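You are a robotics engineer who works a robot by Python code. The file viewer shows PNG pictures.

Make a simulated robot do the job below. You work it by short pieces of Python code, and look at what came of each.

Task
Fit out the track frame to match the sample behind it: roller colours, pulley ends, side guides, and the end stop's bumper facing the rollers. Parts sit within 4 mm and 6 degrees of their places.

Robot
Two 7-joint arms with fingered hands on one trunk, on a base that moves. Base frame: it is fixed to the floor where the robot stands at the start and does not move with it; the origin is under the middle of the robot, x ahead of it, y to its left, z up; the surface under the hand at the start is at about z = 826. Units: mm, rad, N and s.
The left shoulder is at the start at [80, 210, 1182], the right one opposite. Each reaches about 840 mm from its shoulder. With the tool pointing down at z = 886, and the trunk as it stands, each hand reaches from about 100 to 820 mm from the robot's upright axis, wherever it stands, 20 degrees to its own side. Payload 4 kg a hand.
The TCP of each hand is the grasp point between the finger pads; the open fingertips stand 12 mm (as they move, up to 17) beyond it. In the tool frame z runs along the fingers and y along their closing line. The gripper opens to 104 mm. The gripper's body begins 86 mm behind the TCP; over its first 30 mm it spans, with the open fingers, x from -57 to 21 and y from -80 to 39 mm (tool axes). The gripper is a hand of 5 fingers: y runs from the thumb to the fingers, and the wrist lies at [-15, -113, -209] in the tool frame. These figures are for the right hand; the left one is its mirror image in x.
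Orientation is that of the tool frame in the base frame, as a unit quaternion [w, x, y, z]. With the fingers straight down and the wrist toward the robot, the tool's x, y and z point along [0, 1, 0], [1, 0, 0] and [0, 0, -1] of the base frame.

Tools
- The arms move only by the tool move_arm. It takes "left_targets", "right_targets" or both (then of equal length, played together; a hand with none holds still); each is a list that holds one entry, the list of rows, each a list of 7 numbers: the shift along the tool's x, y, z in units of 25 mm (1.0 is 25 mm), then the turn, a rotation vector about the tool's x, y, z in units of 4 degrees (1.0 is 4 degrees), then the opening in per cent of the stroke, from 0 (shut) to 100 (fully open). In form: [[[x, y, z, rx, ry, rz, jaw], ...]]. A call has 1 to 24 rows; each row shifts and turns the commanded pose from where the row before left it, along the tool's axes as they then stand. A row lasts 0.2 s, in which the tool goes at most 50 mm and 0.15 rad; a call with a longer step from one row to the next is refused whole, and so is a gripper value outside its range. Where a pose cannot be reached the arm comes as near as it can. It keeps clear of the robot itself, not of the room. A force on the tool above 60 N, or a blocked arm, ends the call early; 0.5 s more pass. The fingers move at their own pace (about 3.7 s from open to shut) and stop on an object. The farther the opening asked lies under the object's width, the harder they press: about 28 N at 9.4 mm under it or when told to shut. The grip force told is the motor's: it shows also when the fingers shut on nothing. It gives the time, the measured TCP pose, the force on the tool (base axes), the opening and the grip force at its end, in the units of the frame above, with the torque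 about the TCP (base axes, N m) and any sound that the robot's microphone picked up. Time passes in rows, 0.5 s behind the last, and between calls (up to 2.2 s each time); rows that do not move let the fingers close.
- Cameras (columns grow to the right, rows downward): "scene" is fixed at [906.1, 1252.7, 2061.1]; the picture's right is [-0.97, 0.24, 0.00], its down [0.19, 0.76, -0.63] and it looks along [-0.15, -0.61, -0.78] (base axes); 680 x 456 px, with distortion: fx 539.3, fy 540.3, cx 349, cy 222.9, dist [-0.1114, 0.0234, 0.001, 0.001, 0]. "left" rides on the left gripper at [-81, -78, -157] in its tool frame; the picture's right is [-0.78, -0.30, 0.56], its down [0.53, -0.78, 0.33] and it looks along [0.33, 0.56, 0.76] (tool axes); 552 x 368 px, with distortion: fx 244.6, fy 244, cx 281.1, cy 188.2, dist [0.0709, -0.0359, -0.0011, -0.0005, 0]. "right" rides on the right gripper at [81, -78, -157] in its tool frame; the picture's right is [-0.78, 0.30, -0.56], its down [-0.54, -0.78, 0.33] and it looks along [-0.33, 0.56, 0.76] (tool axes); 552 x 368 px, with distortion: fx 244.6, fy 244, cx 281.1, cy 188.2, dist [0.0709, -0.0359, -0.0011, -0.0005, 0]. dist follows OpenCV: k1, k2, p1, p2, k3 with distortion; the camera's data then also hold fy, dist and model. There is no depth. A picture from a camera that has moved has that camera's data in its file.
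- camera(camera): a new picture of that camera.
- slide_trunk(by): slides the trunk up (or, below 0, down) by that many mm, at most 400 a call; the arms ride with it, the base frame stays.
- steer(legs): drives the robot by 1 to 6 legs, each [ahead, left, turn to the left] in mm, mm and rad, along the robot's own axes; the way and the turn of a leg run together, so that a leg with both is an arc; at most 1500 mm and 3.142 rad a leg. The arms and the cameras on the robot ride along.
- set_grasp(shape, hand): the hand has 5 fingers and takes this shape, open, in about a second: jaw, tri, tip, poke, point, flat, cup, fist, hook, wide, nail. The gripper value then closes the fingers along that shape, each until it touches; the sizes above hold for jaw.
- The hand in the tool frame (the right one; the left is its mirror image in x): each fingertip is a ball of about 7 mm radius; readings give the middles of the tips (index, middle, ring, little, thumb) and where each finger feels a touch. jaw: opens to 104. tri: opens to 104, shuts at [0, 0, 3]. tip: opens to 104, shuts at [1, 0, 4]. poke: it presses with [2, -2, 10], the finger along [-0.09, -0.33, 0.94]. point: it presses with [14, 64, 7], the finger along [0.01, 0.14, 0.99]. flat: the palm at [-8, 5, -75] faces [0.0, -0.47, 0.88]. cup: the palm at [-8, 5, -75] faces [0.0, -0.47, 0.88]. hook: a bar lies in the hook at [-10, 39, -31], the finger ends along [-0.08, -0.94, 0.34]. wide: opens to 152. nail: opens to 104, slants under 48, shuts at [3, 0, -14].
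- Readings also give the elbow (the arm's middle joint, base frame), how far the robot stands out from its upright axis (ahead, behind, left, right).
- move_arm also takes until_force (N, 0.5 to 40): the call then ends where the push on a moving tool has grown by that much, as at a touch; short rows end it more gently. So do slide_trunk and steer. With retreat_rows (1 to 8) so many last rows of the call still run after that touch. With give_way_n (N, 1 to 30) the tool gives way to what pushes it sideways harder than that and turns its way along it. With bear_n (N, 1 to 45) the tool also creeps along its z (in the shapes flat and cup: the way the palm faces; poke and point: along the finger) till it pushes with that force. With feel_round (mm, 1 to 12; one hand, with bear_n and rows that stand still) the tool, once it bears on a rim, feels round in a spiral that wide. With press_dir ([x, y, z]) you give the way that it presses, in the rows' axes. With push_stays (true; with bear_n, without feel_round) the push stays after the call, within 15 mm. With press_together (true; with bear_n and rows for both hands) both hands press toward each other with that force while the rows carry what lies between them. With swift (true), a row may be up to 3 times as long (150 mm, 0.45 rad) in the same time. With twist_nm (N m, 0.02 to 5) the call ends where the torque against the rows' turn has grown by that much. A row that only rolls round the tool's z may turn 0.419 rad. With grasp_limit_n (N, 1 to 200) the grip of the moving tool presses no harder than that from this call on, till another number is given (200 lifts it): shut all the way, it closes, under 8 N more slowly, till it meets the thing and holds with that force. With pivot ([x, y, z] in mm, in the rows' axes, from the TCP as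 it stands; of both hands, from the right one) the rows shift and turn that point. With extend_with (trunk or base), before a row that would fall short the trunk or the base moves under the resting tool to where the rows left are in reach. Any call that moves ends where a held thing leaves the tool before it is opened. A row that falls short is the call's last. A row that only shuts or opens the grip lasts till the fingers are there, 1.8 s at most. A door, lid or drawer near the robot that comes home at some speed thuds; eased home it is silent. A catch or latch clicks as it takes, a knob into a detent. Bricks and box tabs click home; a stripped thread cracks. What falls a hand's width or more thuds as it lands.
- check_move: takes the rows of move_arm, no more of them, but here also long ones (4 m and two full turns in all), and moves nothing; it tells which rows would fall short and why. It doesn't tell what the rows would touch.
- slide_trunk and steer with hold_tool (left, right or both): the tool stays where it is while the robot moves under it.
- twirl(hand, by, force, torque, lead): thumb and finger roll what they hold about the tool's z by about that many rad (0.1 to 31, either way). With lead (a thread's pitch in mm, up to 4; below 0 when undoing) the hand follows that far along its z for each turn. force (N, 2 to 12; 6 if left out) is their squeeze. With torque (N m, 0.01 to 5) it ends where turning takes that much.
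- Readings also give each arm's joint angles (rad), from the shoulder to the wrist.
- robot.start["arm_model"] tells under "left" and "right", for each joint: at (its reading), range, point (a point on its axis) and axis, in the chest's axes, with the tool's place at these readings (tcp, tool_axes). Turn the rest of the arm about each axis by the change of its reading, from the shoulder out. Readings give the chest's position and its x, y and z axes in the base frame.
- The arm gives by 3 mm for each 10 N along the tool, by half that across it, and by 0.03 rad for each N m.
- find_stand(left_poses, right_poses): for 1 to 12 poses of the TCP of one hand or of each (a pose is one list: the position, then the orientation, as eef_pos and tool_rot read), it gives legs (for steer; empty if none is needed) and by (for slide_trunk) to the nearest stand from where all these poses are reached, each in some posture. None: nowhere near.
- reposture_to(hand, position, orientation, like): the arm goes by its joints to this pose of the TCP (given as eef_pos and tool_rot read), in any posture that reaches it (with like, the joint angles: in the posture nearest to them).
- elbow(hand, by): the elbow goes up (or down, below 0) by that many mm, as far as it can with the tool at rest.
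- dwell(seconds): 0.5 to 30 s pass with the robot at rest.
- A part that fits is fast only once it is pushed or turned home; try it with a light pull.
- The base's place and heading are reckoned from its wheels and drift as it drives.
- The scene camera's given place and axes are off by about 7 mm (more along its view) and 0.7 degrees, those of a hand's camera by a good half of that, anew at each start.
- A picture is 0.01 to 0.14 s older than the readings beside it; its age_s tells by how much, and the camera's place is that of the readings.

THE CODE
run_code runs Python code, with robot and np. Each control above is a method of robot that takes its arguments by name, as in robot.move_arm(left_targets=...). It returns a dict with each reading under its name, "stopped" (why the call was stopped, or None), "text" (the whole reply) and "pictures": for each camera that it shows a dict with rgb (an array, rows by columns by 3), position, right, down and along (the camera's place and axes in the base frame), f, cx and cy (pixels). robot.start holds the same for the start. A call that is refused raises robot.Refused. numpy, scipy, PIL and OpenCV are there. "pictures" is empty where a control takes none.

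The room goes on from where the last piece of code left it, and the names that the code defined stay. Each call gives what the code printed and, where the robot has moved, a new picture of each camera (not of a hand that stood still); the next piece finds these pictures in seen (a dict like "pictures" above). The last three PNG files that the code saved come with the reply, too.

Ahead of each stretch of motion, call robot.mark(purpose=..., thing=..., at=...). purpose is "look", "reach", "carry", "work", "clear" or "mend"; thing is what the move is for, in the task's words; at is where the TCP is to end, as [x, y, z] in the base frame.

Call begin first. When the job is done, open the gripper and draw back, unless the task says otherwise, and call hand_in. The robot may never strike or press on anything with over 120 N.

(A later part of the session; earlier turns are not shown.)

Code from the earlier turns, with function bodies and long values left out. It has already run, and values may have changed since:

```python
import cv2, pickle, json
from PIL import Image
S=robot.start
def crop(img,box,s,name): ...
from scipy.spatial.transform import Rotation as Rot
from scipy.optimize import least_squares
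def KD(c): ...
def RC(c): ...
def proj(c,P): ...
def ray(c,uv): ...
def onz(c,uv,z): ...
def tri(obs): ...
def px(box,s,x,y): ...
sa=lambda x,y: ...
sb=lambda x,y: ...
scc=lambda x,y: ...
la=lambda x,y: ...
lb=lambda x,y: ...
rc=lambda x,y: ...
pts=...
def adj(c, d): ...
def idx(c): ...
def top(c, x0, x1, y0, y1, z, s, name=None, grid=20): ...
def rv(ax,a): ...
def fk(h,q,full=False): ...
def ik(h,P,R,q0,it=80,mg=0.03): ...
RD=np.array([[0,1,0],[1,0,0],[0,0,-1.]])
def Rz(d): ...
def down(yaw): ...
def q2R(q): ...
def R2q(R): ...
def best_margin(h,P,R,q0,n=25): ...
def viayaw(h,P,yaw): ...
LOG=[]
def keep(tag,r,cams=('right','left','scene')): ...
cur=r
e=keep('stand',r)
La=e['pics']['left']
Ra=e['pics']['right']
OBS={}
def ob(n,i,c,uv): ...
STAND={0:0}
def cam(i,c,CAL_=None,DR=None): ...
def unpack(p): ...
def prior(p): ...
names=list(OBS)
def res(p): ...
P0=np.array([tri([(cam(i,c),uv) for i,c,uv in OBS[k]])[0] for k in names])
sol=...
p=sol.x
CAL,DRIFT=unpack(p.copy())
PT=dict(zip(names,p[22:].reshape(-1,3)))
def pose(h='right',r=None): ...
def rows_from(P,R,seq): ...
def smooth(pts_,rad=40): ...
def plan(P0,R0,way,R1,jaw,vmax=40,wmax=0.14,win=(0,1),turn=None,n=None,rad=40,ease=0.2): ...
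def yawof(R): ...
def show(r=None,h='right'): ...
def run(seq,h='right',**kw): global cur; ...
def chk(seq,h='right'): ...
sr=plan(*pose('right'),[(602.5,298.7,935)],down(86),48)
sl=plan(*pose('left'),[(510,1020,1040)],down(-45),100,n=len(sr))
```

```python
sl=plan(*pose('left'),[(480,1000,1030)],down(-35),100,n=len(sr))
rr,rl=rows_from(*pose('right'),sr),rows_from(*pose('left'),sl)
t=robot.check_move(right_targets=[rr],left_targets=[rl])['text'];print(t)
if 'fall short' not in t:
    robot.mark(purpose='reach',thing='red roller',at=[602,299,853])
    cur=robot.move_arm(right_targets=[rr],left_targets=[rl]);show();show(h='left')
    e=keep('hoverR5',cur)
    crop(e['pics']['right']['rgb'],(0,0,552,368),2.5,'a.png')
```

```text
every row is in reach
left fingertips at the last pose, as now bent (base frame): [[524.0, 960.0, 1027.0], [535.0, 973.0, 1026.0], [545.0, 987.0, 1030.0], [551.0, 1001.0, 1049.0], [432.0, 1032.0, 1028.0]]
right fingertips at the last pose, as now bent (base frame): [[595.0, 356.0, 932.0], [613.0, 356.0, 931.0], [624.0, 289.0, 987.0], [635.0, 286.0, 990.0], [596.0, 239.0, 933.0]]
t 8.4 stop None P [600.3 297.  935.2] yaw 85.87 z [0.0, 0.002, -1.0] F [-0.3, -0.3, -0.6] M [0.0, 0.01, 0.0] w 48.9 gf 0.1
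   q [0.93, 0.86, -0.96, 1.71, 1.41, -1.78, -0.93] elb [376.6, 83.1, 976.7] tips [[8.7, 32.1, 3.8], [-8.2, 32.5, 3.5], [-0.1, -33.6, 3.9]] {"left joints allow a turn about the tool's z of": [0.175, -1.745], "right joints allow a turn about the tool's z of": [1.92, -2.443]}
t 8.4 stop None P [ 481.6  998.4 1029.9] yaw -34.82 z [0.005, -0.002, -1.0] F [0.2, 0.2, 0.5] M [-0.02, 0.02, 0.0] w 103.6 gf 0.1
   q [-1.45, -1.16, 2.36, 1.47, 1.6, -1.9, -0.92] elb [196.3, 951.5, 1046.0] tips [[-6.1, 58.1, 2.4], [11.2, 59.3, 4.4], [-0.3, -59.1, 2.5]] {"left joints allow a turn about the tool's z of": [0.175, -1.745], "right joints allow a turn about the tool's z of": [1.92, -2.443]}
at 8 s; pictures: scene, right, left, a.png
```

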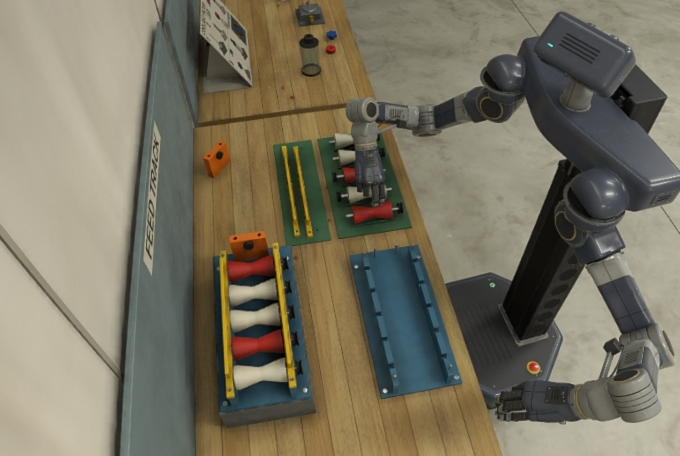

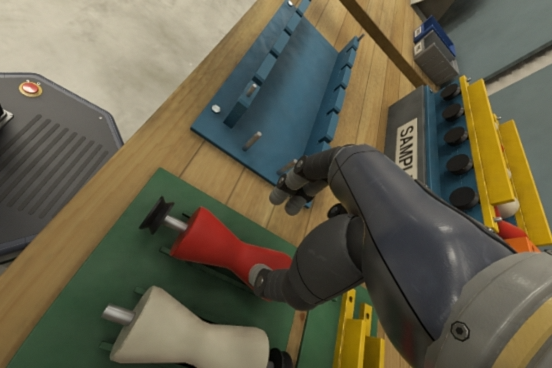

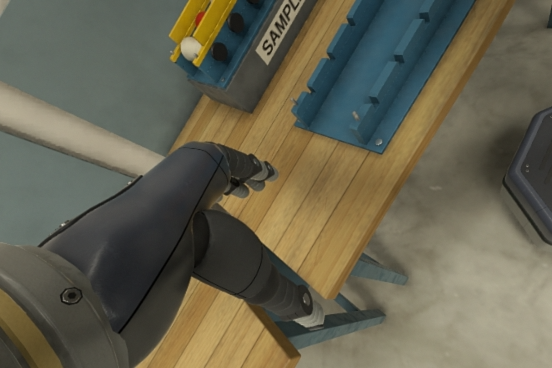

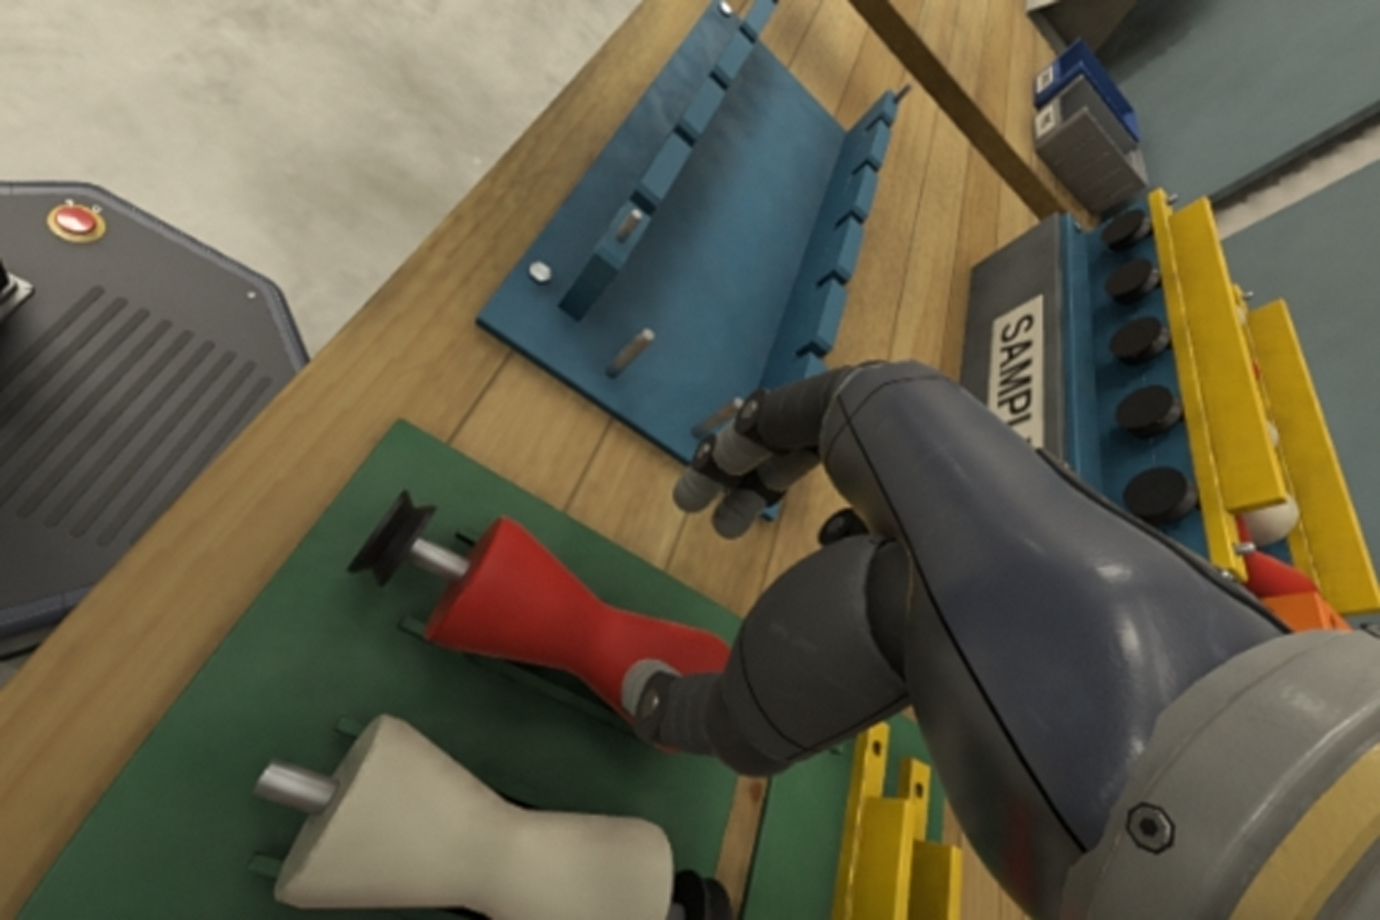

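```python
from scipy.ndimage import map_coordinates
def seg(a,b,step=8,m=1.5):
    a=np.array(a,float);b=np.array(b,float);return (a,b,step,m)
def samp(a,b,n,m=0.12):
    a=np.array(a,float);b=np.array(b,float);t=np.linspace(m,1-m,n) if n>1 else np.array([.5])
    d=(b-a)/np.linalg.norm(b-a);return np.c_[a+np.outer(t,b-a),np.tile(d,(n,1))]
def circ(c,e1,e2,r,n):
    a=np.arange(n)*2*np.pi/n;e1=np.array(e1,float);e2=np.array(e2,float)
    return np.c_[np.array(c)+r*(np.outer(np.cos(a),e1)+np.outer(np.sin(a),e2)),np.outer(-np.sin(a),e1)+np.outer(np.cos(a),e2)]
def cone(cp,o,ax,e1,e2,s0,r0,s1,r1,n,m=0.15):
    o,ax,e1,e2=[np.array(v,float) for v in(o,ax,e1,e2)];c=cp-o;k=(r1-r0)/(s1-s0)
    rho=np.hypot(c@e1,c@e2);p0=np.arctan2(c@e2,c@e1);d=np.arccos(np.clip((r0+k*(c@ax-s0))/rho,-1,1))
    out=[]
    for ph in(p0+d,p0-d):
        u=np.cos(ph)*e1+np.sin(ph)*e2;out.append(samp(o+ax*s0+r0*u,o+ax*s1+r1*u,n,m))
    return np.vstack(out)
EX,EY,EZ=np.eye(3)
PR=dict(wc=65.,wt=12.,pitch=69.5,sw=13.,wend=185.,wendR=185.,pinv=173.,pinr=2.5,pinh=16.,pw=98.,pR=-220.,pL=193.,ph=52.,spv=-206.,spu=30.,sph=42.,spr=3.,
        rl=58.,rr=26.,rw=15.,ar=4.,al=76.,pi=77.,po=88.,pr=17.)
def frame_cur(cp,q):
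    o=[];wc,wt=q['wc'],q['wt']
    vs=[-q['wendR']]+[x for k in range(-2,3) for x in(k*q['pitch']-q['sw']/2,k*q['pitch']+q['sw']/2)]+[q['wend']]
    for sg in(-1,1):
        u0,u1=sg*wc-wt/2,sg*wc+wt/2
        for a,b in zip(vs[::2],vs[1::2]):
            o+=[samp((u0,a,0),(u0,b,0),4),samp((u1,a,0),(u1,b,0),4),samp((u0,a,0),(u1,a,0),2,.3),samp((u0,b,0),(u1,b,0),2,.3)]
        for v in(vs[0],vs[-1]):
            for u in(u0,u1):o.append(samp((u,v,0),(u,v,-q['ph']),3,.2))
        for s2 in(-1,1): o.append(cone(cp,(sg*wc,s2*q['pinv'],0),EZ,EX,EY,0,q['pinr'],q['pinh'],q['pinr'],2,.3))
        o.append(cone(cp,(sg*q['spu'],q['spv'],-q['ph']),EZ,EX,EY,0,q['spr'],q['sph'],q['spr'],4,.2))
    z=-q['ph'];c=[(-q['pw'],q['pR'],z),(q['pw'],q['pR'],z),(q['pw'],q['pL'],z),(-q['pw'],q['pL'],z)]
    nr=[(0,-1,0),(1,0,0),(0,1,0),(-1,0,0)]
    for i in range(4):
        dz=np.array([0,0,-q.get('pt',6.)]) if (cp-c[i])@nr[i]>0 else 0
        o.append(samp(np.array(c[i])+dz,np.array(c[(i+1)%4])+dz,14 if i%2==0 else 24,.03))
    return np.vstack(o)
def frame_in(X,q):
    x,y,z=X[...,0],X[...,1],X[...,2];e=.3
    sl=(np.abs((y+q['pitch']/2)%q['pitch']-q['pitch']/2)<q['sw']/2+e)&(z>-13)&(np.abs(y)<160)
    return ((np.abs(np.abs(x)-q['wc'])<q['wt']/2-e)&(y<q['wend']-e)&(y>-q['wendR']+e)&(z<-e)&~sl)|((np.hypot(np.abs(x)-q['wc'],np.abs(y)-q['pinv'])<q['pinr']-e)&(z<q['pinh']))
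def roller_cur(cp,q):   # axis x, pulley at -x
    O=(0,0,0);rl=q['rl']
    return np.vstack([cone(cp,O,EX,EY,EZ,-rl,q['rr'],0,q['rw'],7,.1),cone(cp,O,EX,EY,EZ,0,q['rw'],rl,q['rr'],7,.1),
      cone(cp,O,EX,EY,EZ,rl,q['ar'],q['al'],q['ar'],3,.25),cone(cp,O,EX,EY,EZ,-q['pi'],q['ar'],-rl,q['ar'],3,.25),
      circ((rl,0,0),EY,EZ,q['rr'],28),circ((-rl,0,0),EY,EZ,q['rr'],28),circ((-q['po'],0,0),EY,EZ,q['pr'],18)])
def roller_in(X,q):
    x=X[...,0];r=np.hypot(X[...,1],X[...,2]);e=.3
    return ((np.abs(x)<q['rl']-.05)&(r<q['rw']+(q['rr']-q['rw'])*np.abs(x)/q['rl']-e))|((x>-q['po']+.05)&(x<-q['pi'])&(r<q['pr']-e-3*(1-np.abs(2*(x+q['po'])/(q['po']-q['pi'])-1))))|((x<q['al'])&(x>-q['pi'])&(r<q['ar']-e))
def mat_cur(key):
    def f(cp,q):
        a,b=q[key+'a'],q[key+'b'];c=[(-a,-b,0),(a,-b,0),(a,b,0),(-a,b,0)]
        return np.vstack([samp(c[i],c[(i+1)%4],10 if i%2==0 else 20,.03) for i in range(4)])
    return f
nil=lambda X,q:np.zeros(X.shape[:-1],bool)
KIND={'frame':(frame_cur,frame_in),'roller':(roller_cur,roller_in),'rm':(mat_cur('rm'),nil),'gm':(mat_cur('gm'),nil)}
PR.update(rma=108.5,rmb=212.,gma=63.4,gmb=212.,pt=6.)
OBJ={}
def addobj(n,kind,P,yaw,rx=0,ry=0,held=False):
    OBJ[n]=(kind,held)
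    for k,v in zip(('x','y','z','yaw','rx','ry'),list(P)+[yaw,rx,ry]):PR[n+'.'+k]=float(v)
def objpose(n,q=None,i=None):
    q=q or PR;P=np.array([q[n+'.x'],q[n+'.y'],q[n+'.z']]);R=Rz(q[n+'.yaw'])@rv(EY,np.radians(q[n+'.ry']))@rv(EX,np.radians(q[n+'.rx']))
    if OBJ[n][1] and i is not None:
        Pt,Rt=tpose(i);Rt=Rt@RD.T;return Pt+Rt@P,Rt@R
    return P,R
def tpose(i): return pose('right',LOG[i]['r'])
for c in CAL:
    for j in range(6):PR[c+str(j)]=CAL[c][j]*(1 if j<3 else 180/np.pi)
PR.update({'d0x':DRIFT[0][0],'d0y':DRIFT[0][1],'d0a':np.degrees(DRIFT[0][2])})
def camq(i,c,q=None):
    q=q or PR;C_={c:np.array([q[c+str(j)]*(1 if j<3 else np.pi/180) for j in range(6)])}
    D_={1:np.zeros(3)}
    for s in set(STAND.values())-{1}:D_[s]=np.array([q['d%dx'%s],q['d%dy'%s],np.radians(q['d%da'%s])])
    return cam(i,c,C_,D_)
addobj('F','frame',(616.1,638.4,882),-3.7)
addobj('RM','rm',(591.9,138.8,825.6),-3.9);addobj('GM','gm',(784.6,125.7,825.6),-3.9)
for k,n in enumerate(['W1','W2','R3','W4','R5']):addobj(n,'roller',(591+(k-2)*5.4,138.7+(k-2)*78.8,852),-3.9+(180 if n in('R3','W4') else 0))
def handmask(i,c):
    m=np.zeros(LOG[i]['pics'][c]['rgb'].shape[:2],np.uint8)
    if c=='scene':
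        for poly in LOG[i].get('smask',[]):cv2.fillPoly(m,[np.array(poly,np.int32)],1)
        return m
    body=np.array([(325,148),(345,140),(372,140),(420,175),(520,248),(552,248),(552,368),(395,368),(362,290),(340,300),(305,315),(283,300),(283,262),(300,230),(325,208),(328,190)],float)
    if c=='left':body[:,0]=562-body[:,0];body[5:7,0]=0
    cv2.fillPoly(m,[body.astype(np.int32)],1)
    P,R=pose(c,LOG[i]['r']);tp=proj(camq(i,c),np.array(LOG[i]['r'][c+'_fingertips'])@R.T+P)
    f=(lambda p:(562-p[0],p[1])) if c=='left' else (lambda p:p)
    for t,b,w in zip(tp,[(318,165),(325,175),(335,195),(340,205),(305,275)],[30,30,28,24,44]):cv2.line(m,tuple(int(x) for x in t),f(b),1,w)
    for poly in LOG[i].get(c+'mask',[]):cv2.fillPoly(m,[np.array(poly,np.int32)],1)
    return cv2.dilate(m,np.ones((5,5),np.uint8))
def curves(n,i,cm,q):
    P,R=objpose(n,q,i);A=KIND[OBJ[n][0]][0](R.T@(cm['position']-P),q)
    return A[:,:3]@R.T+P,A[:,3:]@R.T
def visible(X,i,c,cm,objs,q):
    d=cm['position']-X;d/=np.linalg.norm(d,axis=1)[:,None]
    T=X[:,None]+d[:,None]*np.r_[np.arange(1,20,1.),np.arange(20,170,2.5)][None,:,None];ok=np.ones(len(X),bool)
    for n in objs:
        if KIND[OBJ[n][0]][1] is nil:continue
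        P,R=objpose(n,q,i);ok&=~KIND[OBJ[n][0]][1]((T-P)@R,q).any(1)
    uv=proj(cm,X);H,W=cm['rgb'].shape[:2];qq=(X-cm['position'])@RC(cm).T
    ok&=(uv[:,0]>4)&(uv[:,0]<W-5)&(uv[:,1]>4)&(uv[:,1]<H-5)&(qq[:,2]>0)&(np.hypot(qq[:,0],qq[:,1])<1.5*qq[:,2])
    m=handmask(i,c);ok[ok]&=m[uv[ok,1].round().astype(int),uv[ok,0].round().astype(int)]==0
    return ok
def match(i,c,objs,q,rng=2.5,thr=5,use=None):
    cm=camq(i,c,q);img=cm['rgb'].astype(float);out=[]
    for n in (use or objs):
        X,T=curves(n,i,cm,q);ok=visible(X,i,c,cm,objs,q);ii=np.where(ok)[0]
        if not len(ii):continue
        uv=proj(cm,X[ii]);t=proj(cm,X[ii]+T[ii]*.5)-uv;t/=np.linalg.norm(t,axis=1)[:,None]+1e-9;nn=np.c_[-t[:,1],t[:,0]]
        s=np.arange(-rng-.75,rng+.76,.25);prof=0
        for w in(-.8,0,.8):
            G=uv[:,None]+w*t[:,None]+s[None,:,None]*nn[:,None]
            prof=prof+cv2.remap(img.astype(np.float32),G[...,0].astype(np.float32),G[...,1].astype(np.float32),cv2.INTER_CUBIC,borderMode=cv2.BORDER_REPLICATE)/3
        g=np.linalg.norm(prof[:,4:]-prof[:,:-4],axis=2);s2=s[2:-2]
        pk=(g[:,1:-1]>=g[:,:-2])&(g[:,1:-1]>g[:,2:]);sc_=np.where(pk,g[:,1:-1]*np.exp(-.5*(s2[1:-1]/(rng*.7))**2),0)
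        k=sc_.argmax(1)+1;r_=np.arange(len(k));a,b,cc=g[r_,k-1],g[r_,k],g[r_,k+1]
        off=s2[k]+.25*np.clip(.5*(a-cc)/(a-2*b+cc-1e-9),-1,1);good=(sc_.max(1)>0)&(b>thr)
        if good.any():out.append((n,ii[good],(uv+off[:,None]*nn)[good],nn[good],np.clip(b[good]/15,0,1)))
    return out
SIG={}
for c in('left','right'):
    for j in range(6):SIG[c+str(j)]=(0,2.5 if j<3 else .35)
for j in range(6):SIG['scene'+str(j)]=(0,9 if j<3 else .7)
def fit(views,free,rngs=(3,2,1.5),pri={},use=None,verbose=True,extra=None):
    x0=np.array([PR[k] for k in free])
    pm=np.array([(pri.get(k) or SIG.get(k) or (PR[k],10))[0] for k in free]);ps=np.array([(pri.get(k) or SIG.get(k) or (0,10))[1] for k in free])
    for rng in rngs:
        M=[(i,c,match(i,c,o,PR,rng,use=[n for n in o if use is None or n in use])) for i,c,o in views if use is None or set(o)&set(use)]
        def rs(x,split=False):
            q=dict(PR);q.update(zip(free,x+x0-100));r=[]
            for i,c,m in M:
                cm=camq(i,c,q);rr=[np.zeros(0)]
                for n,ii,uv,nn,w in m: rr.append(((proj(cm,curves(n,i,cm,q)[0][ii])-uv)*nn).sum(1)*w)
                r.append(np.concatenate(rr))
            if split:return r
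            r=np.concatenate(r)/.35;r=np.sign(r)*np.sqrt(np.log1p(r*r))*.6
            return np.r_[r,(x+x0-100-pm)/ps,extra(q) if extra else []]
        so=least_squares(rs,np.array([PR[k] for k in free])-x0+100,diff_step=1e-5,max_nfev=8,x_scale='jac')
        PR.update(zip(free,so.x+x0-100))
    sd=np.sqrt(np.diag(np.linalg.pinv(so.jac.T@so.jac)))
    if verbose:
        print([(i,c,len(r),round(float(np.median(np.abs(r))),2)) for (i,c,m),r in zip(M,rs(so.x,True)) if len(r)])
        print(', '.join('%s %.2f(%.2f)'%(k,PR[k],s) for k,s in zip(free,sd)))
def overlay(i,c,objs,box,s,name,dots=True):
    cm=camq(i,c);x0,y0,x1,y1=box;im=cv2.resize(cm['rgb'][y0:y1,x0:x1],None,fx=s,fy=s,interpolation=cv2.INTER_CUBIC)
    for n in objs:
        X,T=curves(n,i,cm,PR);ok=visible(X,i,c,cm,objs,PR)
        if not ok.any():continue
        a=(proj(cm,X[ok]-T[ok]*.9)-[x0,y0]+.5)*s-.5;b=(proj(cm,X[ok]+T[ok]*.9)-[x0,y0]+.5)*s-.5
        for u,v in zip(a,b):cv2.line(im,tuple((u*16).astype(int).tolist()),tuple((v*16).astype(int).tolist()),(0,255,255) if OBJ[n][0]!='frame' else (255,80,255),1,cv2.LINE_AA,4)
    Image.fromarray(im).save(name)
ROL=['W1','W2','R3','W4','R5'];ALL=['F','RM','GM']+ROL
overlay(2,'right',ALL,(80,0,380,368),4,'a.png');overlay(1,'left',ALL,(295,20,552,275),4,'b.png');overlay(0,'right',ALL,(0,20,310,368),3,'c.png')
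```

```text
at 8 s; pictures: a.png, b.png, c.png
```

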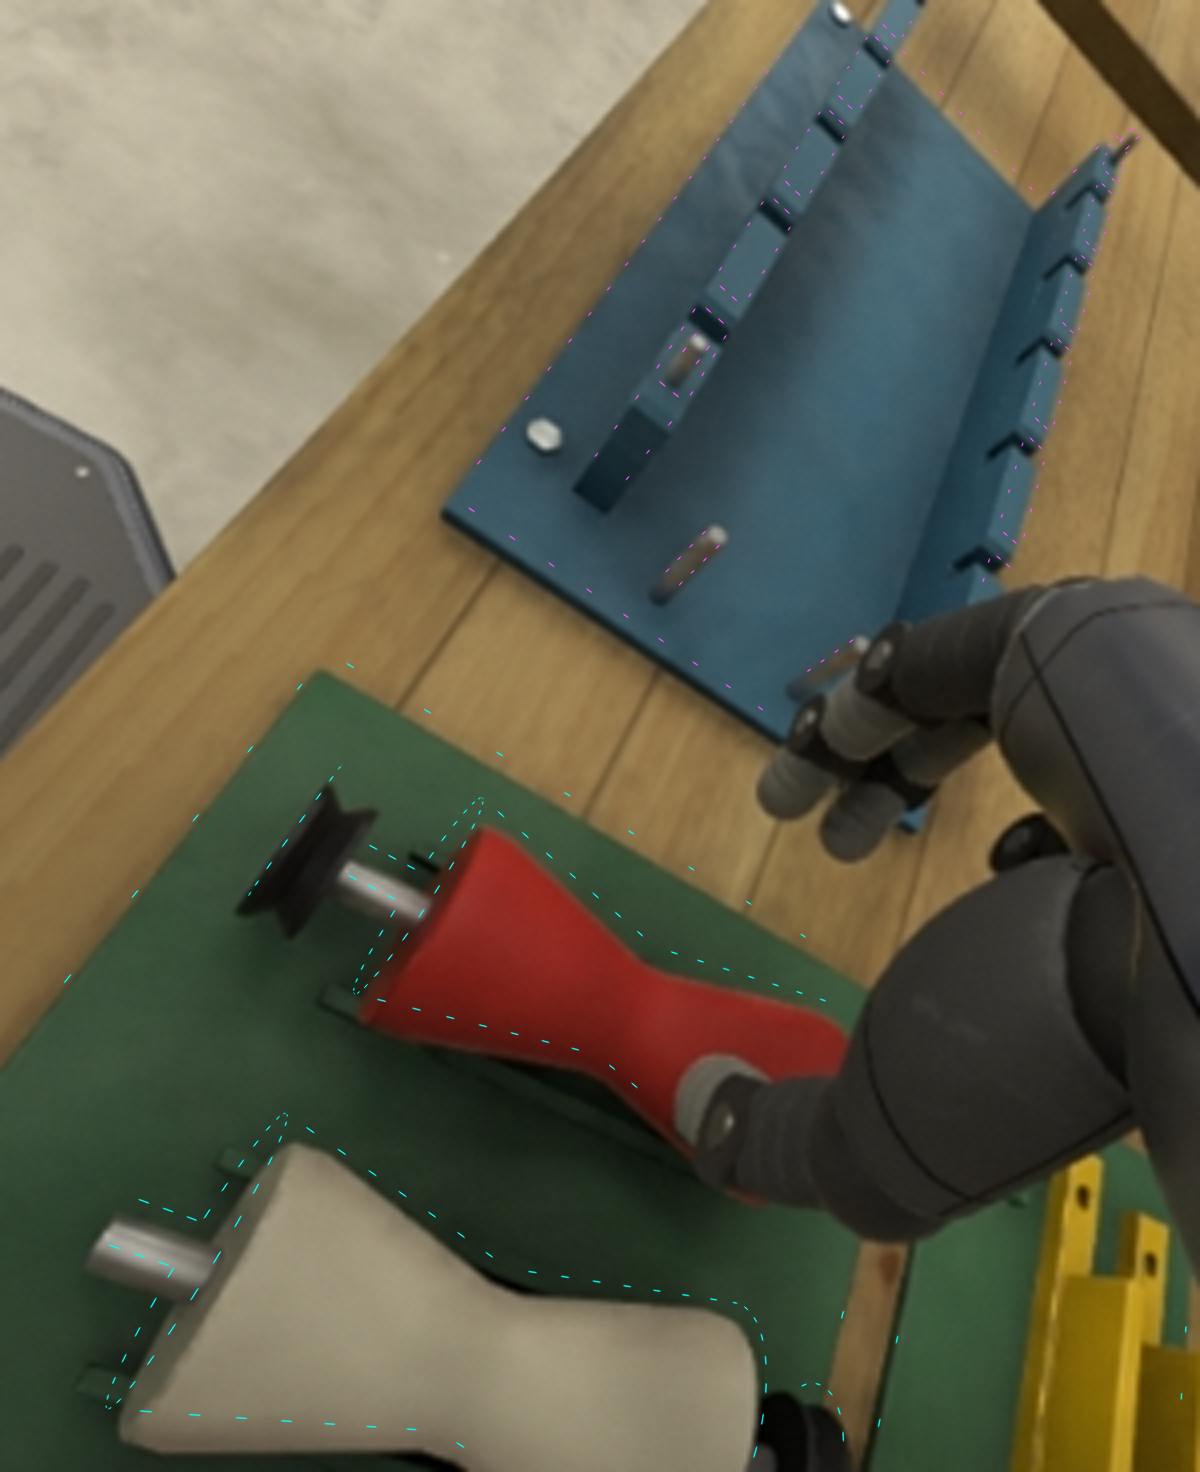

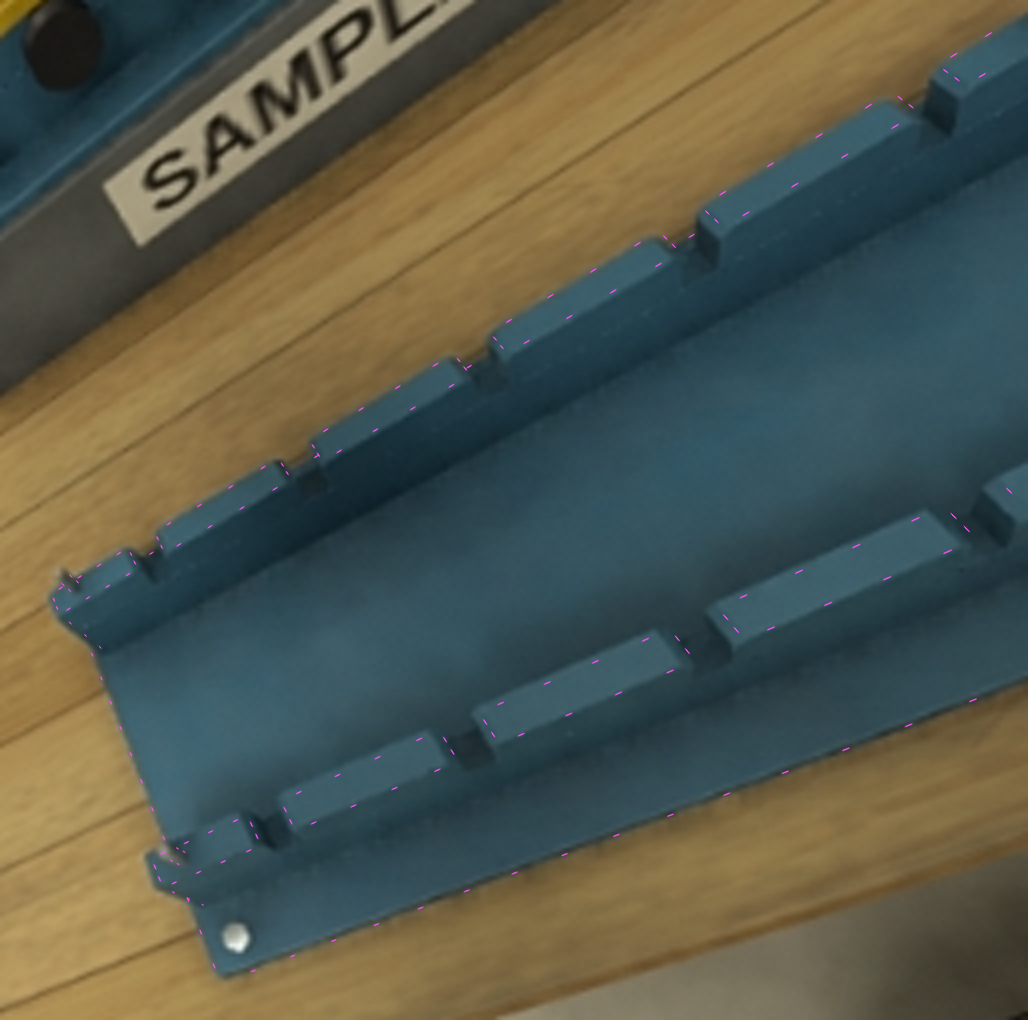

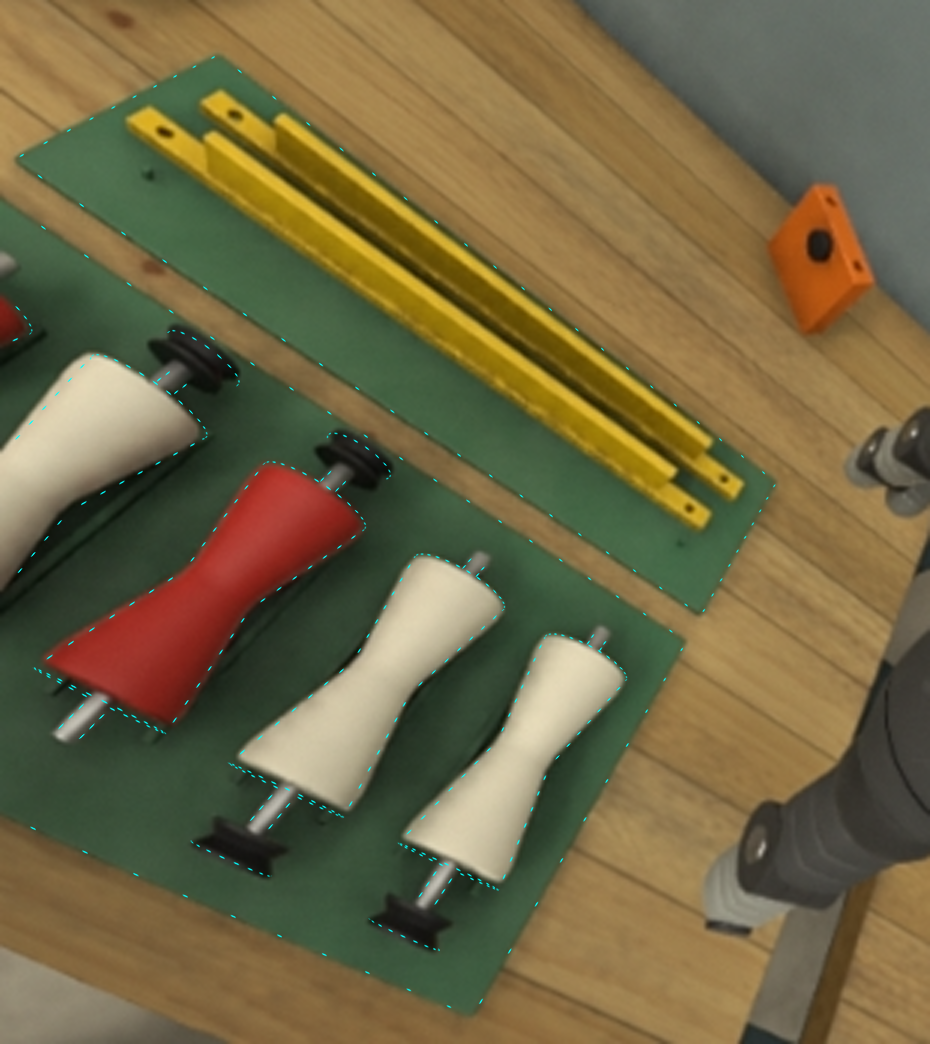

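```python
import time
for k,v in dict(rm_nearL=(318,669),fr_nearR=(442,512),bolt_nearR=(544,434),pin_nearR=(699,342),spin_near=(718,536),spin_far=(862,642),bolt_nearL=(841,11),pin_farL=(1134,139),g1holeL=(1083,1196),g2holeL=(1150,1263),knot2=(889,1259),fr_farR=(916,826)).items(): ob(k,2,'right',px((80,0),4,*v))
P0=np.array([PT[k] for k in names])
sol=least_squares(res,np.r_[CAL['scene'],CAL['left'],CAL['right'],DRIFT[0],826,P0.ravel()],loss='soft_l1',x_scale='jac')
p=sol.x;CAL,DRIFT=unpack(p.copy())
for k in CAL:print(k,CAL[k][:3],np.degrees(CAL[k][3:]).round(2).tolist())
print(DRIFT[0].round(4).tolist(),p[21],np.sqrt(np.mean(sol.fun**2)))
PT=dict(zip(names,p[22:].reshape(-1,3)))
for k in names:print(k,PT[k],[float(np.abs(proj(cam(i,c),PT[k])[0]-uv).max().round(1)) for i,c,uv in OBS[k]])
for c in CAL:
    for j in range(6):PR[c+str(j)]=CAL[c][j]*(1 if j<3 else 180/np.pi)
PR.update({'d0x':DRIFT[0][0],'d0y':DRIFT[0][1],'d0a':np.degrees(DRIFT[0][2])})
fc=np.mean([PT['pin_'+k] for k in('nearR','nearL','farR','farL')],0);addobj('F','frame',fc-[0,0,16],-3.7)
for k in('fr_nearR','fr_farR','fr_nearL','spin_near','spin_far','pin_nearR','pin_nearL','pin_farR','pin_farL'):print(k,Rz(3.7)@(PT[k]-fc+[0,0,16]))
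rm=np.mean([PT['rm_'+k] for k in('nearR','nearL','farR','farL')],0);gm=np.mean([PT['gm_'+k] for k in('nearR','nearL','farR','farL')],0)
addobj('RM','rm',rm,-3.9);addobj('GM','gm',gm,-3.9)
for k,n in enumerate(ROL):addobj(n,'roller',rm+((k-2)*5.4,(k-2)*78.8,26),-3.9+(180 if n in('R3','W4') else 0))
overlay(2,'right',ALL,(80,0,380,368),4,'a.png')
```

```text
scene [ 2.6  3.7 -3. ] [-0.0, -0.38, 0.52]
left [ 1.6 -0.4 -0.5] [0.04, -0.07, -0.04]
right [ 2.3 -2.8 -3. ] [-0.66, 0.25, -0.08]
[0.6402, 7.1746, 0.0032] 824.6956021941199 0.5960902865725843
gm_farL [866.  329.7 824.9] [0.8, 0.1, 0.4, 0.1]
gm_nearL [738.4 338.7 824.6] [0.7, 0.2, 0.0, 0.1]
gm_farR [835.4 -96.5 824.7] [0.1, 0.1]
gm_nearR [708.2 -86.6 824.7] [0.1, 0.0]
rm_farR [687.  -84.7 824.7] [0.2, 0.1]
rm_nearR [468.2 -70.4 824.7] [0.1, 0.1]
rm_farL [716.5 340.3 824.7] [0.2, 0.3, 0.1]
rm_nearL [499.5 355.2 824.6] [0.3, 0.5, 0.1]
g1holeL [793.4 305.3 837. ] [0.2, 0.3, 0.2, 0.1, 0.2]
g2holeL [828.7 293.6 837.3] [0.0, 0.5, 0.1, 0.1, 0.2]
g1holeR [766.1 -42.5 840.2] [0.7, 0.3]
g2holeR [803.1 -55.6 839. ] [0.6, 0.3]
stopH1 [1042.9  -14.   905.6] [0.1, 0.1]
stopH2 [1002.6  -58.2  905.7] [0.2, 0.2]
r3tip [517.2 140.9 855.7] [0.4, 0.2, 0.1]
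fr_nearR [504.6 421.1 825.5] [0.2, 0.8, 0.3]
fr_farR [700.6 408.6 827.4] [0.1, 0.1, 0.4, 0.5]
bolt_nearR [518.2 464.9 832.2] [0.2, 0.2, 0.2]
pin_nearR [540.9 469.7 896.9] [0.5, 0.2, 0.2]
spin_near [575.  436.3 869.8] [0.4, 0.1, 0.1]
S_h1 [ 931.7  411.4 1003.5] [0.1, 0.1]
S_h2 [ 991.3  408.1 1004.4] [0.1, 0.0, 0.0]
S_pin [897.8 444.5 987.6] [0.1, 0.2, 0.1]
bolt_farR [693.  453.3 833.7] [0.1, 0.3]
pin_farR [671.6 459.1 894.4] [0.0, 0.1]
spin_far [633.8 432.6 870.3] [0.1, 0.1, 0.1]
knot1 [849.7 373.1 821.1] [0.2, 0.3, 0.1, 0.2]
S_bolt [875.8 440.4 922. ] [0.1, 0.1]
bolt_nearL [543.1 822.7 832.7] [0.2, 0.2, 0.3]
fr_nearL [533.9 837.2 825.9] [0.1, 0.2]
pin_nearL [564.5 816.7 898.7] [0.2, 0.3]
pin_farL [695.6 806.8 896.1] [0.1, 0.1, 0.1]
knot2 [727.6 265.9 822. ] [0.2, 0.3, 0.5, 0.7]
fr_nearR [ -99.3 -223.8  -55.1]
fr_farR [  97.1 -223.6  -53.1]
fr_nearL [-96.9 193.2 -54.6]
spin_near [ -30.1 -204.2  -10.7]
spin_far [  28.9 -204.   -10.2]
pin_nearR [ -66.2 -173.    16.3]
pin_nearL [-65.1 174.8  18.2]
pin_farR [  64.9 -175.2   13.9]
pin_farL [ 66.4 173.4  15.6]
at 8 s; pictures: a.png
```

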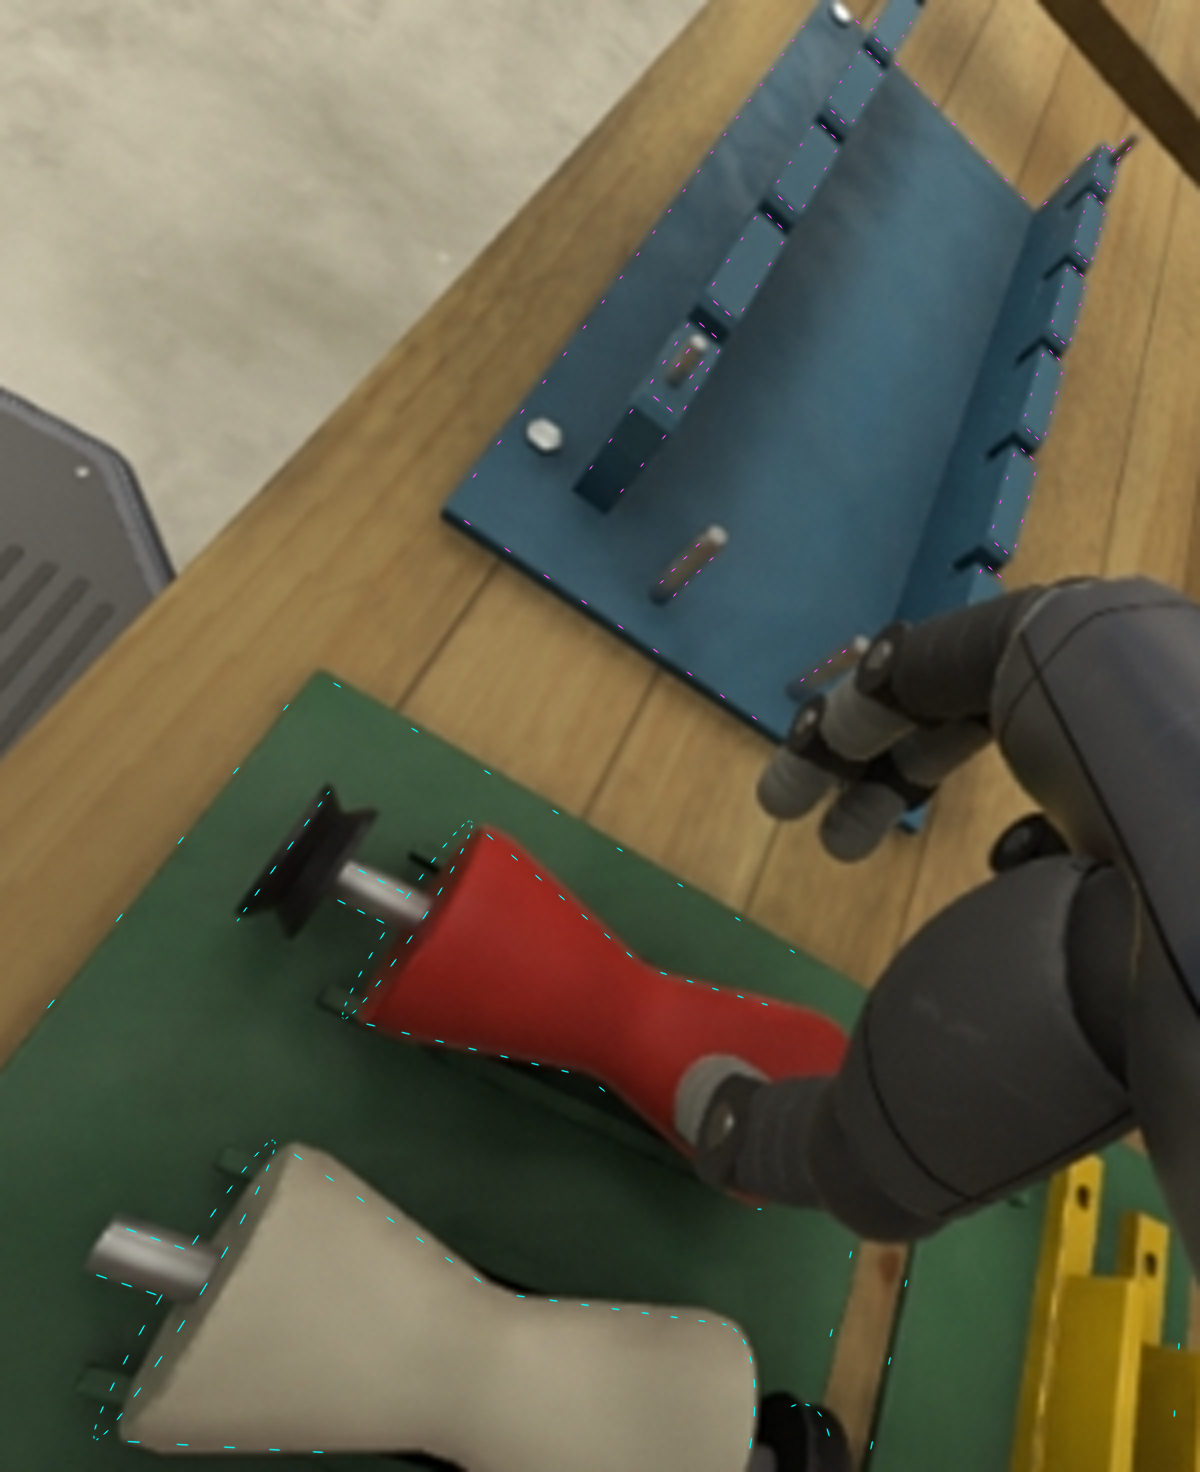

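```python
PR.update(rl=56,pitch=70,pinv=174,spv=-204,pR=-224,wendR=188,wend=188,rma=109.5,rmb=213.5,gmb=213.5,gma=64)
CALP=[c+str(j) for c in('scene','left','right') for j in range(6)]
xyzw=lambda n:[n+'.'+k for k in('x','y','z','yaw')]
six=lambda n:[n+'.'+k for k in('x','y','z','yaw','rx','ry')]
VIEWS=[(0,'scene',ALL),(0,'right',['RM','GM']+ROL),(0,'left',ALL),(1,'left',['F']),(1,'right',['F','RM','GM']),(2,'right',['F','RM','R5','W4']),(2,'left',['F'])]
FD=['wc','wt','pitch','sw','wend','wendR','pinv','pinr','pw','pR','pL','ph','spv','spu','spr','pt'];RDm=['rl','rr','rw','ar','po','pr']
free=CALP+['d0x','d0y','d0a']+sum([xyzw(n) for n in ALL],[])+FD+RDm+['rma','rmb','gma','gmb']
t0=time.time();fit(VIEWS,free,rngs=(3,2,1.5));print(time.time()-t0)
overlay(2,'right',ALL,(80,0,380,368),4,'a.png');overlay(1,'left',ALL,(295,20,552,275),4,'b.png')
```

```text
[(0, 'scene', 850, 0.18), (0, 'right', 417, 0.23), (0, 'left', 505, 0.31), (1, 'left', 156, 0.12), (1, 'right', 102, 0.21), (2, 'right', 322, 0.18), (2, 'left', 131, 0.13)]
scene0 3.45(2.66), scene1 7.26(2.66), scene2 -1.03(1.88), scene3 0.05(0.09), scene4 -0.43(0.10), scene5 0.16(0.09), left0 1.62(1.12), left1 -0.99(0.77), left2 -1.64(1.28), left3 -0.48(0.08), left4 0.06(0.09), left5 -0.02(0.05), right0 0.36(1.00), right1 0.33(0.73), right2 -1.00(1.23), right3 -0.33(0.07), right4 0.16(0.06), right5 -0.16(0.04), d0x 2.69(0.43), d0y 4.05(0.35), d0a 0.36(0.07), F.x 617.02(0.24), F.y 639.44(0.30), F.z 877.39(1.57), F.yaw -3.68(0.05), RM.x 594.87(0.39), RM.y 133.41(0.32), RM.z 819.32(1.62), RM.yaw -3.72(0.09), GM.x 788.80(0.40), GM.y 120.94(0.45), GM.z 819.17(1.64), GM.yaw -3.74(0.10), W1.x 583.80(0.54), W1.y -25.75(0.38), W1.z 849.01(1.65), W1.yaw -3.70(0.18), W2.x 588.81(0.46), W2.y 52.51(0.33), W2.z 849.12(1.62), W2.yaw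 -3.54(0.15), R3.x 594.54(0.40), R3.y 132.41(0.31), R3.z 848.61(1.61), R3.yaw 176.44(0.15), W4.x 599.42(0.33), W4.y 213.61(0.26), W4.z 849.22(1.60), W4.yaw 176.66(0.10), R5.x 604.57(0.30), R5.y 292.42(0.28), R5.z 848.93(1.60), R5.yaw -3.51(0.17), wc 64.89(0.08), wt 13.98(0.12), pitch 69.63(0.11), sw 11.89(0.28), wend 188.18(0.35), wendR 190.53(0.67), pinv 172.25(0.37), pinr 1.90(0.21), pw 99.81(0.15), pR -225.77(0.47), pL 192.79(0.35), ph 51.95(0.52), spv -207.27(0.85), spu 29.92(0.24), spr 3.77(0.22), pt 7.41(0.92), rl 56.06(0.09), rr 25.93(0.09), rw 15.10(0.11), ar 4.07(0.10), po 90.56(0.15), pr 16.71(0.15), rma 110.71(0.17), rmb 215.87(0.28), gma 65.27(0.23), gmb 216.15(0.31)
41.464804887771606
at 8 s; pictures: a.png, b.png
```

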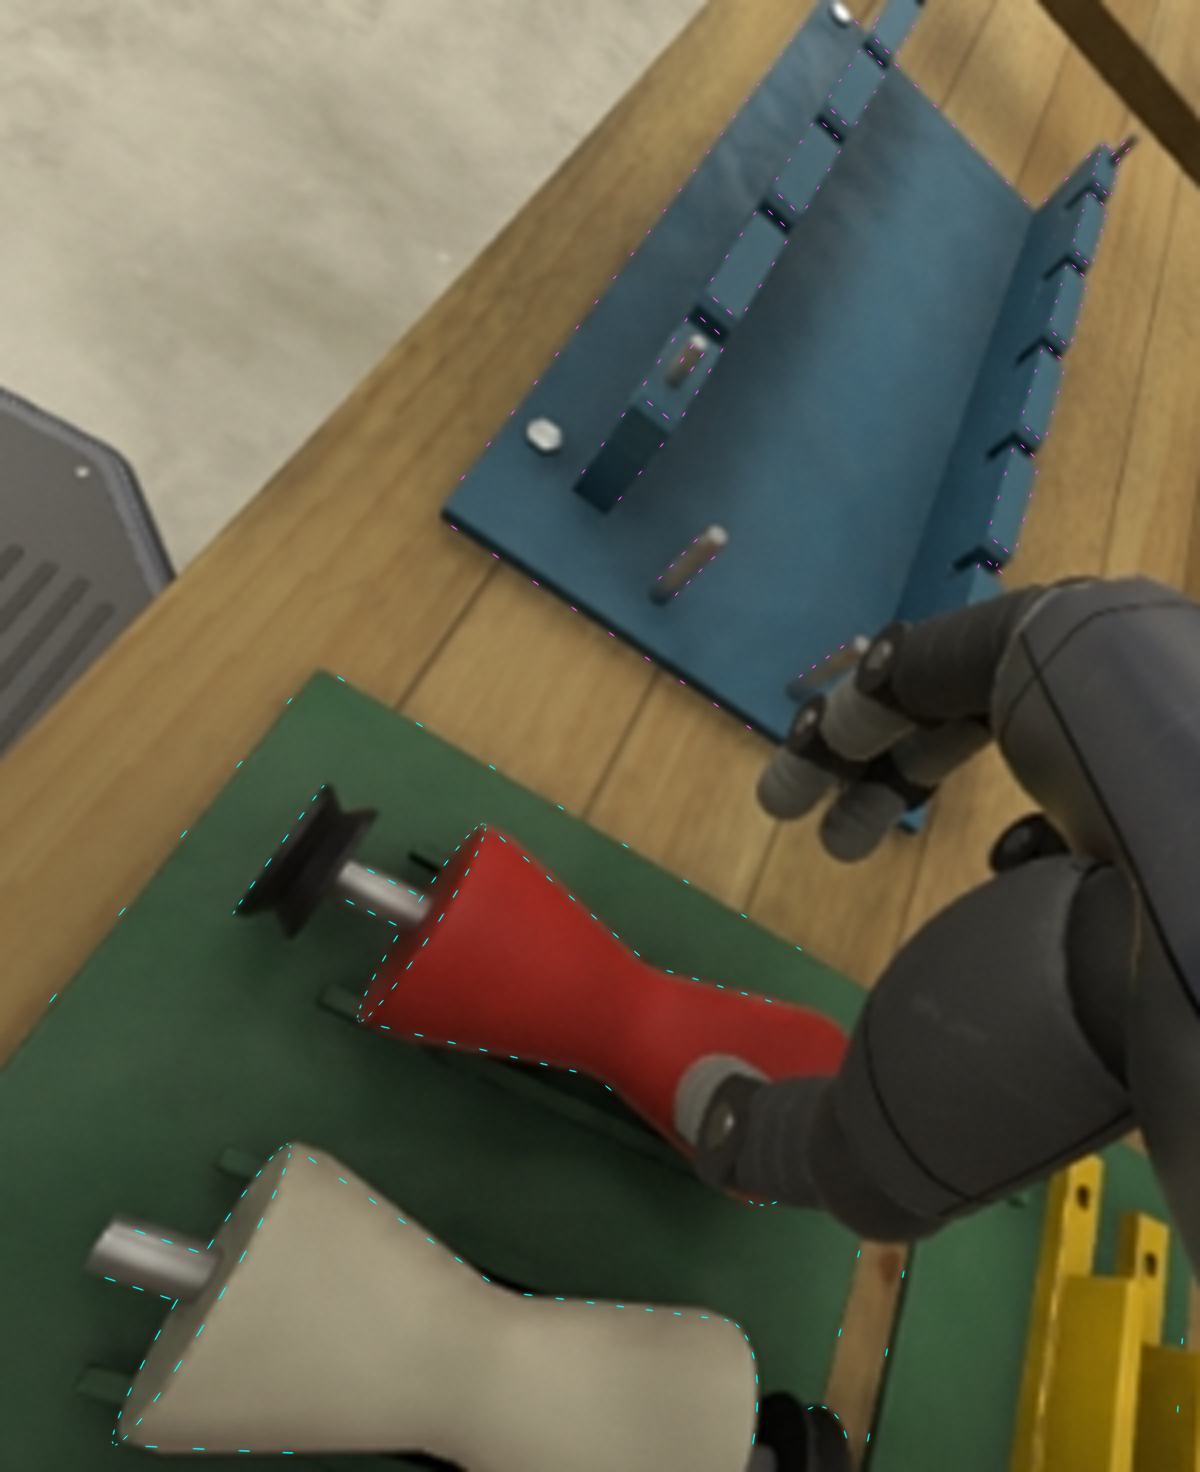

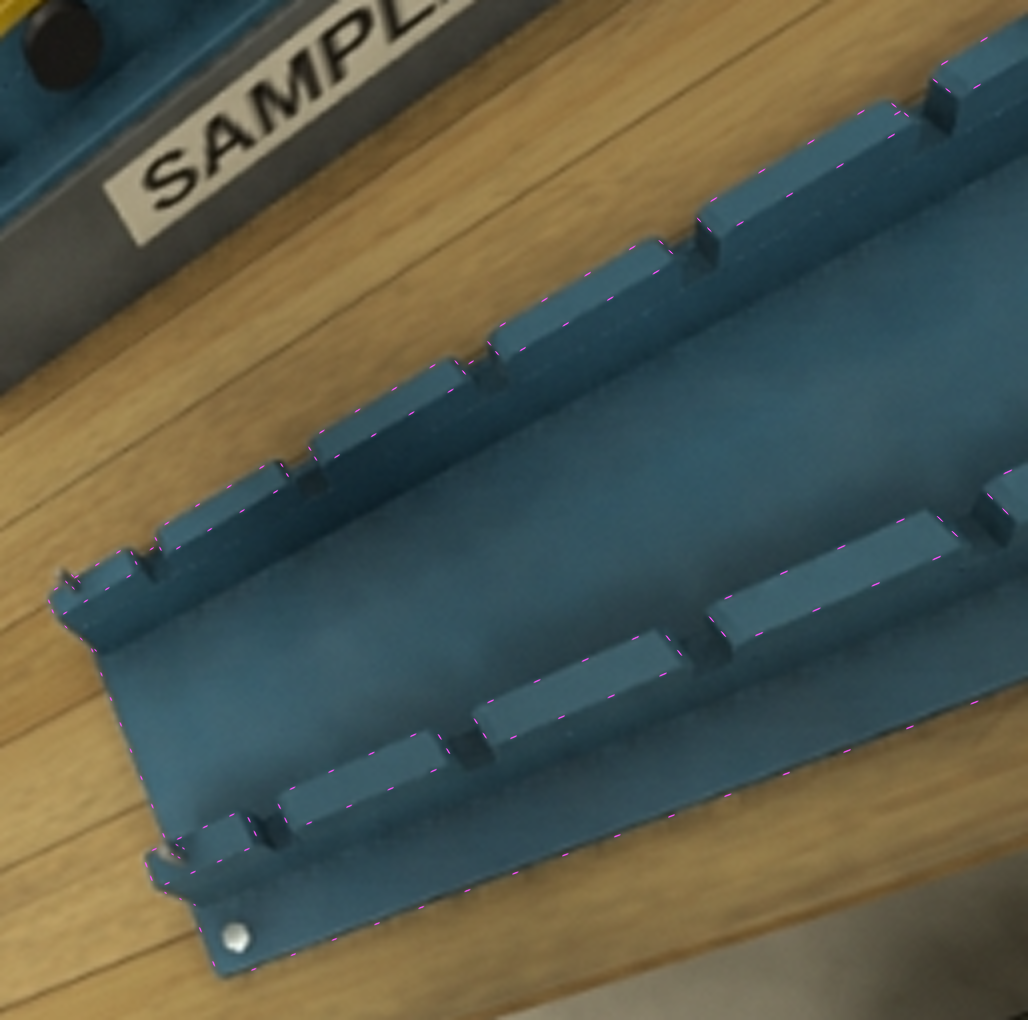

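```python
def hold(n,jaw,h='right',**kw):
    global cur
    cur=robot.move_arm(**{h+'_targets':[[[0,0,0,0,0,0,jaw]]*n]},**kw);show(cur,h);return cur
robot.mark(purpose='reach',thing='red roller',at=[604.6,292.4,851])
run(plan(*pose(),[(604.6,292.4,895),(604.6,292.4,851)],down(86.3),46,vmax=22))
e=keep('atR5',cur)
overlay(len(LOG)-1,'right',['F','RM','R5','W4'],(80,0,380,368),3,'a.png')
```

```text
t 10.0 stop None P [603.8 291.4 850.3] yaw 86.56 z [-0.006, -0.008, -1.0] F [0.1, 0.7, 0.4] M [0.0, -0.02, 0.01] w 47.7 gf 0.0
   q [1.0, 0.7, -1.09, 1.61, 1.27, -1.67, -1.14] elb [343.2, 101.3, 943.5] tips [[9.1, 31.1, 3.5], [-8.1, 31.2, 3.8], [0.2, -31.7, 2.8]] {"right joints allow a turn about the tool's z of": [2.443, -2.443]}
at 10 s; pictures: scene, right, a.png
```

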